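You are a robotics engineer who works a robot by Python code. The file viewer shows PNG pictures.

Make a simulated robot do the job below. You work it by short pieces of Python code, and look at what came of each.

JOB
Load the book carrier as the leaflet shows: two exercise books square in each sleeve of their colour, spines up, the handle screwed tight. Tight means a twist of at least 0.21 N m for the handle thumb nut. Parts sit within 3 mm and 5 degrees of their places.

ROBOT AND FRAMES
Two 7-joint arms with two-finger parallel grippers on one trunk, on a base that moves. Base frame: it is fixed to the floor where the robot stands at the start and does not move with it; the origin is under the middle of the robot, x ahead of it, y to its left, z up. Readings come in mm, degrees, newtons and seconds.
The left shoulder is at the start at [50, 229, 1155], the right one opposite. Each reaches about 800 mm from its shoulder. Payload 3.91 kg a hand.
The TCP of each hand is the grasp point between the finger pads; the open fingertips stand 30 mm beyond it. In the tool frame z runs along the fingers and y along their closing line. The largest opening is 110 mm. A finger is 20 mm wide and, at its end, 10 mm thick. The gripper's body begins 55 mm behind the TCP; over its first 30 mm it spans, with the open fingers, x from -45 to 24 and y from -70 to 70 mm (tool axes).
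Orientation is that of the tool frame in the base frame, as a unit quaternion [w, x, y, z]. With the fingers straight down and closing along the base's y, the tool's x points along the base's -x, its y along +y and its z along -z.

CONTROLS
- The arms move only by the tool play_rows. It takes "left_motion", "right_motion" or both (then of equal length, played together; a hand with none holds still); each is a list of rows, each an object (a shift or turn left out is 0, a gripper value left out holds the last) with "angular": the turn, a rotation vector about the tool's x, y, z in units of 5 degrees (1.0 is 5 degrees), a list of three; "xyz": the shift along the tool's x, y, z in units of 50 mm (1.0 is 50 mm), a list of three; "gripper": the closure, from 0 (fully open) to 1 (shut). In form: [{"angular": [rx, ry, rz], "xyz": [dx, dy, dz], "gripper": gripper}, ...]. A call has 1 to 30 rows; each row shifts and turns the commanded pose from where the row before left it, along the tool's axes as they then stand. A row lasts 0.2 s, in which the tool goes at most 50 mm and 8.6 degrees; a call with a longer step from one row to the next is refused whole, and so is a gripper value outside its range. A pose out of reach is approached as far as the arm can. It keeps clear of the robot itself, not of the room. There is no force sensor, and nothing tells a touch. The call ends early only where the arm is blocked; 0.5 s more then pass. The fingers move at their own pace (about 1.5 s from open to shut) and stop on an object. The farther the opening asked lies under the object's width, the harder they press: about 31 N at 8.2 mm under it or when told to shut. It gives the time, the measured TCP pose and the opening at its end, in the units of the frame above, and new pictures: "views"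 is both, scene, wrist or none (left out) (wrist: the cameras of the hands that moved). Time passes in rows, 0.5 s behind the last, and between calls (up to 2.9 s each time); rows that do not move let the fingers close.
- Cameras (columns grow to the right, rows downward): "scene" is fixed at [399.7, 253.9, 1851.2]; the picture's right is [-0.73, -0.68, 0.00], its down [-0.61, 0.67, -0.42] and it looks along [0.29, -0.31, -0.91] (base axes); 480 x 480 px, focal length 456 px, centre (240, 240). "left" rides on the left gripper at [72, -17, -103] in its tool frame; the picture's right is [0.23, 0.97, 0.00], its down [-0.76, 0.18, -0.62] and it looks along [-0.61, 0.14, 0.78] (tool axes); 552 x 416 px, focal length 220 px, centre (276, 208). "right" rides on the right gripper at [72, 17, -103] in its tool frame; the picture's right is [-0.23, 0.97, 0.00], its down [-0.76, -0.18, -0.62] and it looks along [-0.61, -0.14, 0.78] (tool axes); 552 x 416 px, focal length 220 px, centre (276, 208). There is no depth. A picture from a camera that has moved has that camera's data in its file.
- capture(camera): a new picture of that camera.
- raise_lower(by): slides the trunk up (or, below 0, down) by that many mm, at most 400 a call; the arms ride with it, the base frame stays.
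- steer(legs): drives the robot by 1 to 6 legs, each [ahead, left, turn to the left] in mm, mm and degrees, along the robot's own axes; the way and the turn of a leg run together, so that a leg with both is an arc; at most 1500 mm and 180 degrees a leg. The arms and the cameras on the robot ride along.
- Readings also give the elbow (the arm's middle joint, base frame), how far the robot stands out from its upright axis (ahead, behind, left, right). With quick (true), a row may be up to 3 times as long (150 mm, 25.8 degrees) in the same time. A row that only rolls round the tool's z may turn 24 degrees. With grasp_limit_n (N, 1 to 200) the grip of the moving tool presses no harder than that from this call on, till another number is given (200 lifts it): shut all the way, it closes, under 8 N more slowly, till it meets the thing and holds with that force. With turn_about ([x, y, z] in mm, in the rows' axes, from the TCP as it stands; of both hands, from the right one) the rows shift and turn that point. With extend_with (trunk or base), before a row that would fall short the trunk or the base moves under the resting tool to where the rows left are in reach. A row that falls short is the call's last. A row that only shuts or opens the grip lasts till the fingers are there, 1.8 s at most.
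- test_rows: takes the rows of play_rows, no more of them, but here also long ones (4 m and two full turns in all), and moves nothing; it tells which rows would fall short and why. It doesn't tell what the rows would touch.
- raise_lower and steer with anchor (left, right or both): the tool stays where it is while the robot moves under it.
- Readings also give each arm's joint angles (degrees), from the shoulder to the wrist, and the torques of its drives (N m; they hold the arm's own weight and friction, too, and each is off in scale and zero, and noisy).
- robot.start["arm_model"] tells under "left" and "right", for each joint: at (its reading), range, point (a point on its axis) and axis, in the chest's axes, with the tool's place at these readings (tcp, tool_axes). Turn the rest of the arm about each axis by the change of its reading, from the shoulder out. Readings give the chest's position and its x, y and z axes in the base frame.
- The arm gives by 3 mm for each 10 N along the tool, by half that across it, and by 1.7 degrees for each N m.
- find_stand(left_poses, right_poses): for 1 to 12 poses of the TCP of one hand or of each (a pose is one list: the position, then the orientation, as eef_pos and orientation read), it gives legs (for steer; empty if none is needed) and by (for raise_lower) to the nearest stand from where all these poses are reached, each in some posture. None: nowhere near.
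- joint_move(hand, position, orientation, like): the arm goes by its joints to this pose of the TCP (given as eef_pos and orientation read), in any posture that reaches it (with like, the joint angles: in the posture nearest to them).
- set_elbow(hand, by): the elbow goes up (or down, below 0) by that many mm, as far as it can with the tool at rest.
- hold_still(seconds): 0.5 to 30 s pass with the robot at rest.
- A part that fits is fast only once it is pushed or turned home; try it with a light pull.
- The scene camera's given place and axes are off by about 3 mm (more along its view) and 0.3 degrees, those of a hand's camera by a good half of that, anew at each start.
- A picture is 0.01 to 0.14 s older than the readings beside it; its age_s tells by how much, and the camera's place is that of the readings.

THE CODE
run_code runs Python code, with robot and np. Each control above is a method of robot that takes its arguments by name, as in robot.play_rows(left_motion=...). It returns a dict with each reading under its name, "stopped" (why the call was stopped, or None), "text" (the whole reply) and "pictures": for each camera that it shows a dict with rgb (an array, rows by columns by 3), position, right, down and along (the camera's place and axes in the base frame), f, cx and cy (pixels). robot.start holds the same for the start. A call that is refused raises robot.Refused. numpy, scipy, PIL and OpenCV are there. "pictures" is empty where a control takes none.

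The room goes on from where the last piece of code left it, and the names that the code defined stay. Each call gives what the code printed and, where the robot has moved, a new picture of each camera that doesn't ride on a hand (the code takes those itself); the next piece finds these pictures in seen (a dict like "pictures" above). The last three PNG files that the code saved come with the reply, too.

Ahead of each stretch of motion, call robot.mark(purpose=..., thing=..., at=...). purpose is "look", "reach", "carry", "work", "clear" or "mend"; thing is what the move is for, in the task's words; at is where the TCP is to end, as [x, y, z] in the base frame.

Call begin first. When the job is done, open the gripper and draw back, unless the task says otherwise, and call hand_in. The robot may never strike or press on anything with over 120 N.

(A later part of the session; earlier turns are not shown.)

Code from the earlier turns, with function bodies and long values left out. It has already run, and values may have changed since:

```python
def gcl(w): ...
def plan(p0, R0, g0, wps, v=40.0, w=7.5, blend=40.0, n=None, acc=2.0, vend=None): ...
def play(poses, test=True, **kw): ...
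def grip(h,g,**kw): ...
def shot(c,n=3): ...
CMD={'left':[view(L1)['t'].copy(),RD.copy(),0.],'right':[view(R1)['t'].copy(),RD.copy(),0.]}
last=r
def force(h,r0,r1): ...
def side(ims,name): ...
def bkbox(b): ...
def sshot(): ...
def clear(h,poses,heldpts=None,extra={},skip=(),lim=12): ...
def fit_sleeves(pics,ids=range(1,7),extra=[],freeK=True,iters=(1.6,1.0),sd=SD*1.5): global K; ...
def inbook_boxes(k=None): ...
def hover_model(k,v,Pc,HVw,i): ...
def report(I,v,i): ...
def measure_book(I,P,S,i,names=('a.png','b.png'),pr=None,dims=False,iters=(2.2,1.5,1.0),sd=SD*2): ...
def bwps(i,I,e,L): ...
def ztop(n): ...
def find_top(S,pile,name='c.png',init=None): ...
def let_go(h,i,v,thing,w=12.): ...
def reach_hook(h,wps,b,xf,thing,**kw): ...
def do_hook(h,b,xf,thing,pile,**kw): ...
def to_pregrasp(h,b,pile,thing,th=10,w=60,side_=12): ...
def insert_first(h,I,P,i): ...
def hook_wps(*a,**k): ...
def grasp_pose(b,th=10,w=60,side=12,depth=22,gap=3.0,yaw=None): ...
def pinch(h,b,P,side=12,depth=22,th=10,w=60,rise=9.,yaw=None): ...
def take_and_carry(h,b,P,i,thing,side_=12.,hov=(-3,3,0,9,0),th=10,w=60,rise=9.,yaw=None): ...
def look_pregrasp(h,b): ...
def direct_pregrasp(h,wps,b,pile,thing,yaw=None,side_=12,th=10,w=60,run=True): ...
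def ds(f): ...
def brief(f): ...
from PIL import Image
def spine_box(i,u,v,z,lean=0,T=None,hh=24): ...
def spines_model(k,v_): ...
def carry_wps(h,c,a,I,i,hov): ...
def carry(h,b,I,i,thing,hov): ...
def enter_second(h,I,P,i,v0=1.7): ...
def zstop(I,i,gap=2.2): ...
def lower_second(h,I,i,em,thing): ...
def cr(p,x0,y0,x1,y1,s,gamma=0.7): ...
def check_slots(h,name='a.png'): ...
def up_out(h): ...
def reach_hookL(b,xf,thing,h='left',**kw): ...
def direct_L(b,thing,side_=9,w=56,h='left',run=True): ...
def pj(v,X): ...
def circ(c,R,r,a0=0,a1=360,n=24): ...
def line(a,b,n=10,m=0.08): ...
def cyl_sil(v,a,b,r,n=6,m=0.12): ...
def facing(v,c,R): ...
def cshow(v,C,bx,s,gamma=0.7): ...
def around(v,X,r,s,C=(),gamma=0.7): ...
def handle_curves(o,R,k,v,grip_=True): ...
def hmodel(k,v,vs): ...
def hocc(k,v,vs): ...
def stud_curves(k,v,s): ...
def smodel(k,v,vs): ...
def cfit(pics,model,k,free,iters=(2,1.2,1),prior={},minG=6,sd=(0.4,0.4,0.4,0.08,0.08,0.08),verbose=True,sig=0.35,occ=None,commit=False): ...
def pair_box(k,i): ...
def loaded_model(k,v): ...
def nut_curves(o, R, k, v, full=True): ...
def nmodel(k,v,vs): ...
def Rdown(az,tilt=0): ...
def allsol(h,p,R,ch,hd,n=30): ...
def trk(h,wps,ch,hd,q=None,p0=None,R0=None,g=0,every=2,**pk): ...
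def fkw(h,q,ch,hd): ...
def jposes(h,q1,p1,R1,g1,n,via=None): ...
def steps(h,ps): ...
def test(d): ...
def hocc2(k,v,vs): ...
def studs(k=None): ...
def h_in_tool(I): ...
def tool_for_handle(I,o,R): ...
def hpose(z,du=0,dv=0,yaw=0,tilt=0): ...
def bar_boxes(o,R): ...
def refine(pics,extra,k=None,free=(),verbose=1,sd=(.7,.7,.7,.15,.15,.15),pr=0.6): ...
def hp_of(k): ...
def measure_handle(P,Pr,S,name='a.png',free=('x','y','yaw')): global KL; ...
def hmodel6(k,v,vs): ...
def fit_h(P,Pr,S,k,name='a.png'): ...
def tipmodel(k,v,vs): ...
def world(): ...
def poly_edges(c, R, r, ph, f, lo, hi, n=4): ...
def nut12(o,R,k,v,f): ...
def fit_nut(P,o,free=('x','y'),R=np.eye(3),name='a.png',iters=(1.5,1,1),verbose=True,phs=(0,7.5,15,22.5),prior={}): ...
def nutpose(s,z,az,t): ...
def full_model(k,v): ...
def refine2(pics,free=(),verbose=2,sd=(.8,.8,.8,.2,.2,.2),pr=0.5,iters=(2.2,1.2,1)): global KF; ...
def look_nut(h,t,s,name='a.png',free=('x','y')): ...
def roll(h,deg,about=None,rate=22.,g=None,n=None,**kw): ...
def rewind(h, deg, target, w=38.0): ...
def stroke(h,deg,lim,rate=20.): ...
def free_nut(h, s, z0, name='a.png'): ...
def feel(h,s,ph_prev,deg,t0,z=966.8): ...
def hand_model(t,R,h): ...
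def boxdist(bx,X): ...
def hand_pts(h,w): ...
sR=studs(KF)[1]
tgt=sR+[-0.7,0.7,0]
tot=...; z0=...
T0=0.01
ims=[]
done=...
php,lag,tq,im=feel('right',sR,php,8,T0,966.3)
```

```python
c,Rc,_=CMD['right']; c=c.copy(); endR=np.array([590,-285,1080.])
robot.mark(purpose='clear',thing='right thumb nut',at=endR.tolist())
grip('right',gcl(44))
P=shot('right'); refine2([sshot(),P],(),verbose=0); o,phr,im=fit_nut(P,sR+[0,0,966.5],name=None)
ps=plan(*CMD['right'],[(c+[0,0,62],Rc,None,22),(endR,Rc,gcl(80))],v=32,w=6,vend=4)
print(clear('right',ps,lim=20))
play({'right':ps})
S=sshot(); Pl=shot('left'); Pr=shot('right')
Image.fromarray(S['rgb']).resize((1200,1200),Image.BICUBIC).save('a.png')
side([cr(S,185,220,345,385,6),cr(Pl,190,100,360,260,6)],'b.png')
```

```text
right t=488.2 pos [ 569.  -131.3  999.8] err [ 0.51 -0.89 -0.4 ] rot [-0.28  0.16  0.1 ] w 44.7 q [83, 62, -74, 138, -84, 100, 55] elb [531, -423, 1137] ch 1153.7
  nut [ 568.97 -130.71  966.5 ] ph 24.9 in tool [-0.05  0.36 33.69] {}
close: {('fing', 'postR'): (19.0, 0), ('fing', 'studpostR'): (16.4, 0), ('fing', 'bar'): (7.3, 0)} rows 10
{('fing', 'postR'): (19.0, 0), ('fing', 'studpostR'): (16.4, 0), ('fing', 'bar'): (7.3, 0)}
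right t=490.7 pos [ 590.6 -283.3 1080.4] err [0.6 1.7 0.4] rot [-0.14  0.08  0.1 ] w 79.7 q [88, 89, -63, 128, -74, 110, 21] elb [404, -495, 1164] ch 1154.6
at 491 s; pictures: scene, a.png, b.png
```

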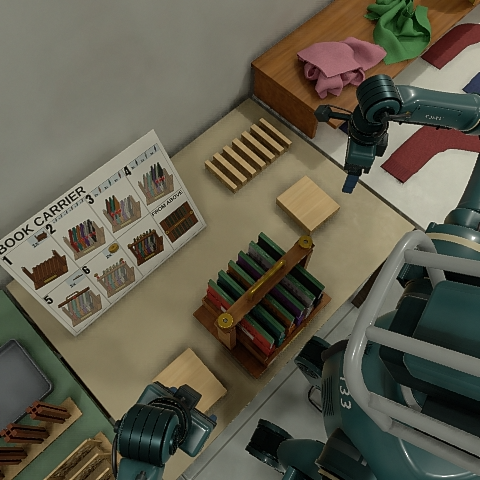

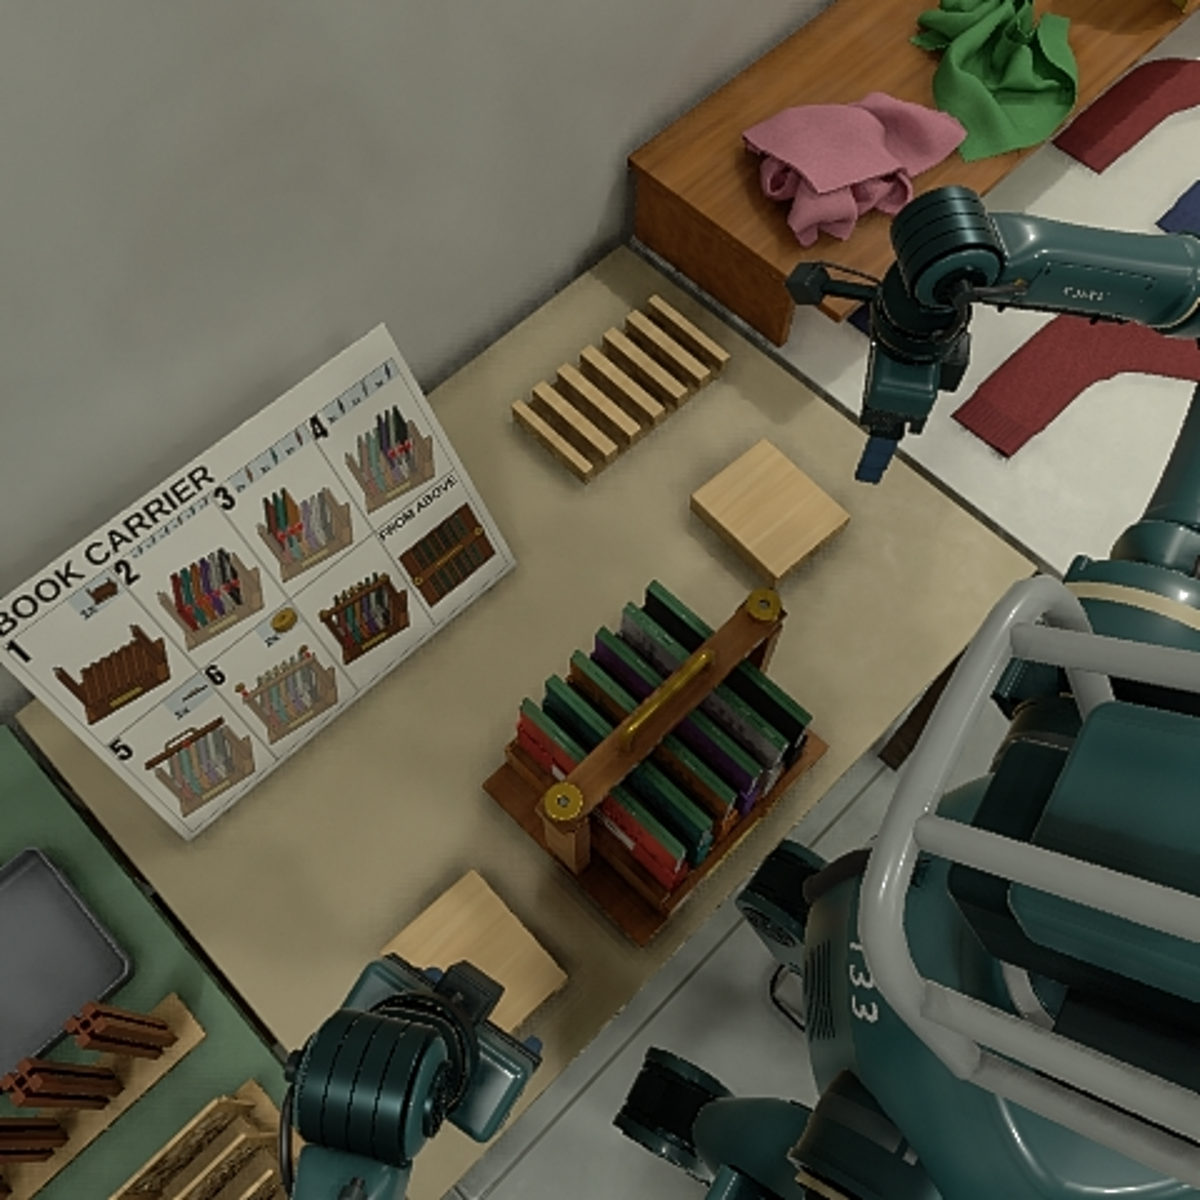

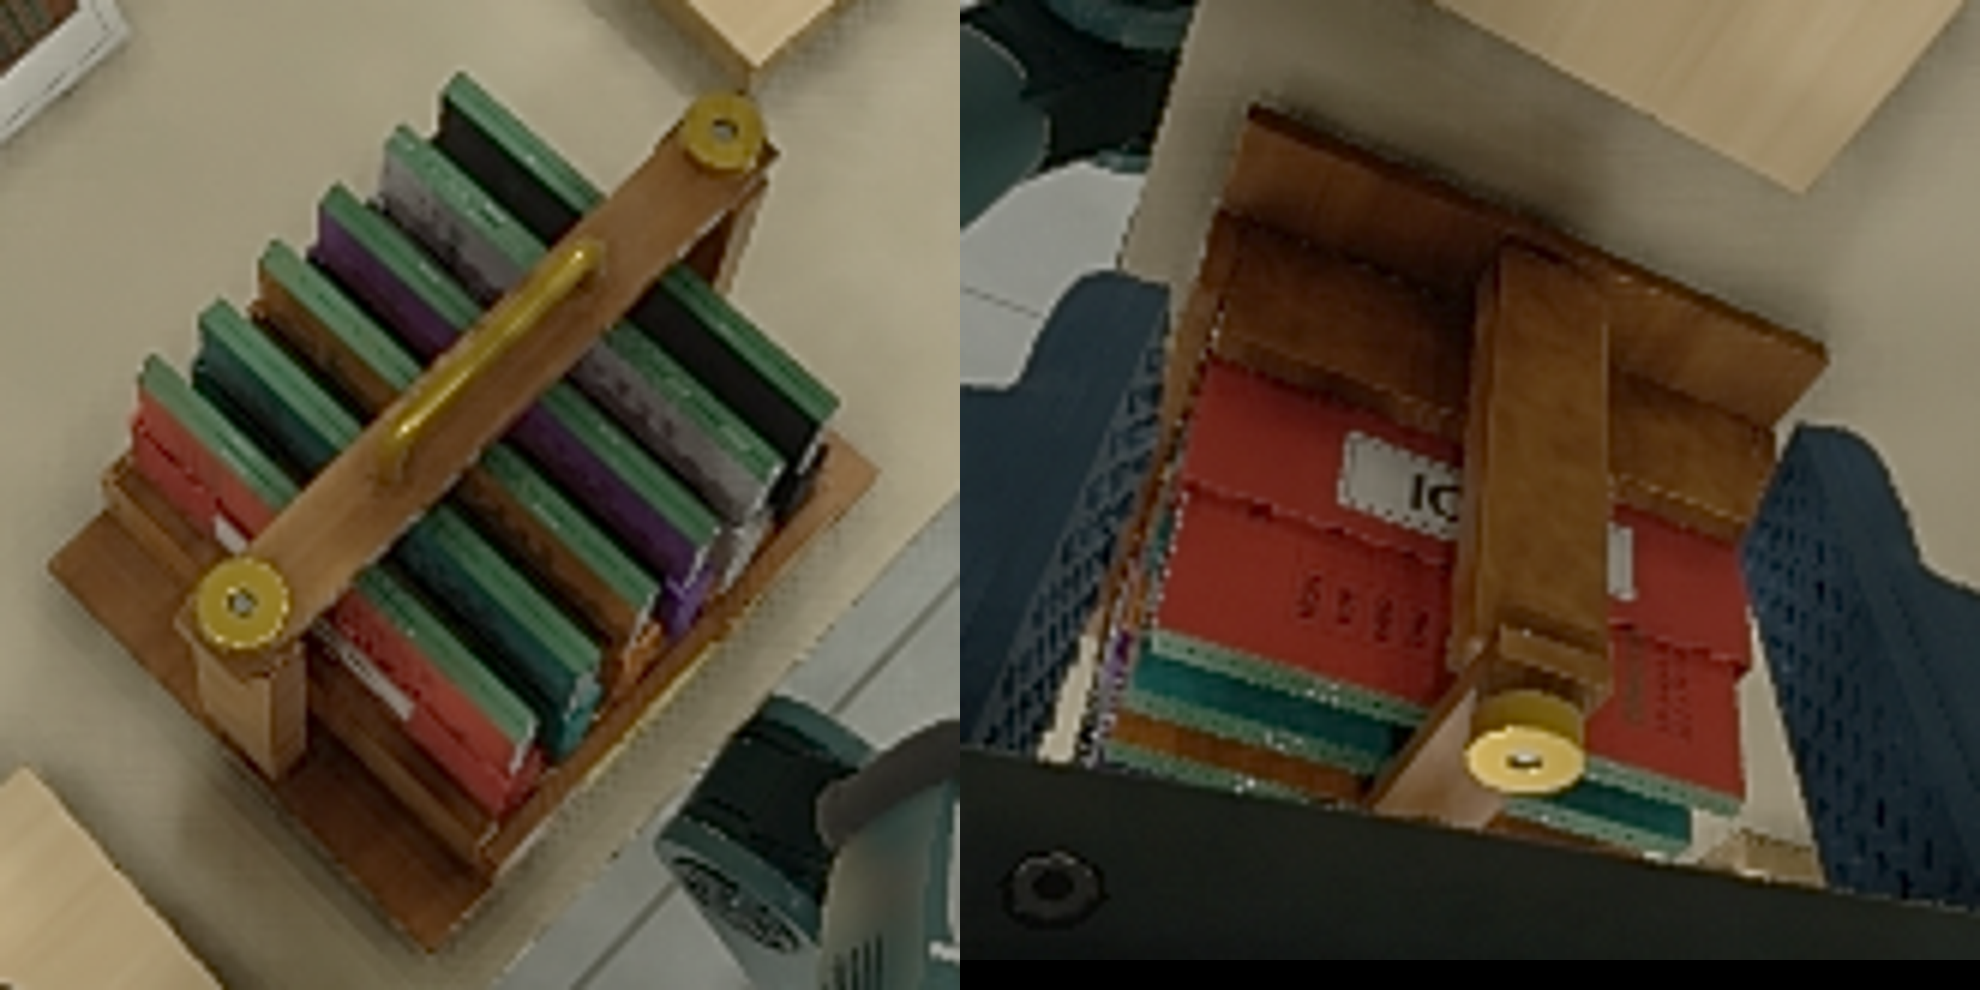

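```python
fr=['x','y','yaw','pz','bx','by','ba']+[n+str(i) for i in range(1,7) for n in('pu','pl','pr')]
refine2([S,Pl,Pr],fr,pr=1.0)
S0=robot.start['pictures']['scene']['rgb']
side([Image.fromarray(S0).resize((900,900),Image.BICUBIC),Image.fromarray(S['rgb']).resize((900,900),Image.BICUBIC)],'a.png')
```

```text
x=572.41(0.12) y=-11.76(0.13) yaw=-1.63(0.06) pz=949.29(0.23) bx=571.95(0.18) by=-10.90(0.24) ba=-1.74(0.12) pu1=-0.17(0.26) pl1=5.82(0.35) pr1=-5.71(0.33) pu2=0.18(0.30) pl2=5.62(0.34) pr2=-5.99(0.34) pu3=1.30(0.27) pl3=6.05(0.41) pr3=-5.04(0.34) pu4=1.03(0.26) pl4=5.88(0.27) pr4=-5.25(0.25) pu5=0.70(0.34) pl5=4.50(0.24) pr5=-7.49(0.23) pu6=0.31(0.30) pl6=4.81(0.22) pr6=-6.35(0.24)
  scene 605 med 0.18;  left 265 med 0.26;  right 304 med 0.2;
   d [-0.21 -1.08 -0.42 -0.02  0.04  0.25]
   d [-0.07  0.07  0.28  0.09  0.15  0.08]
at 491 s; pictures: a.png
```

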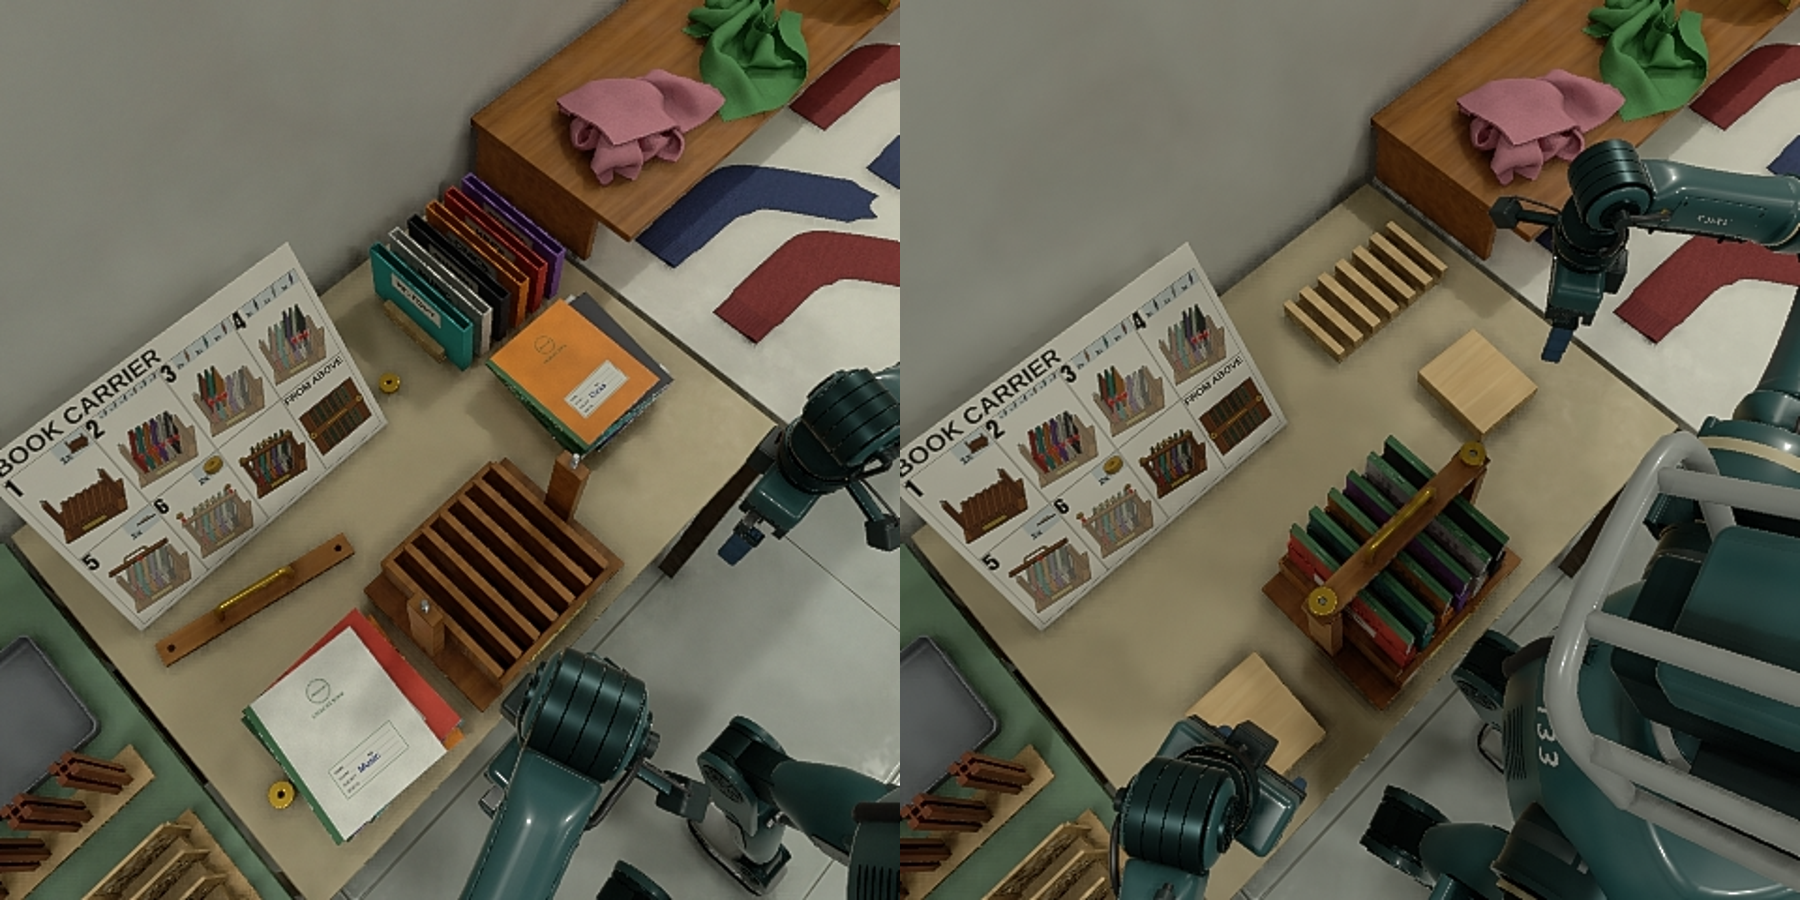

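Request:
hand_in()

```text
Handed in.
```

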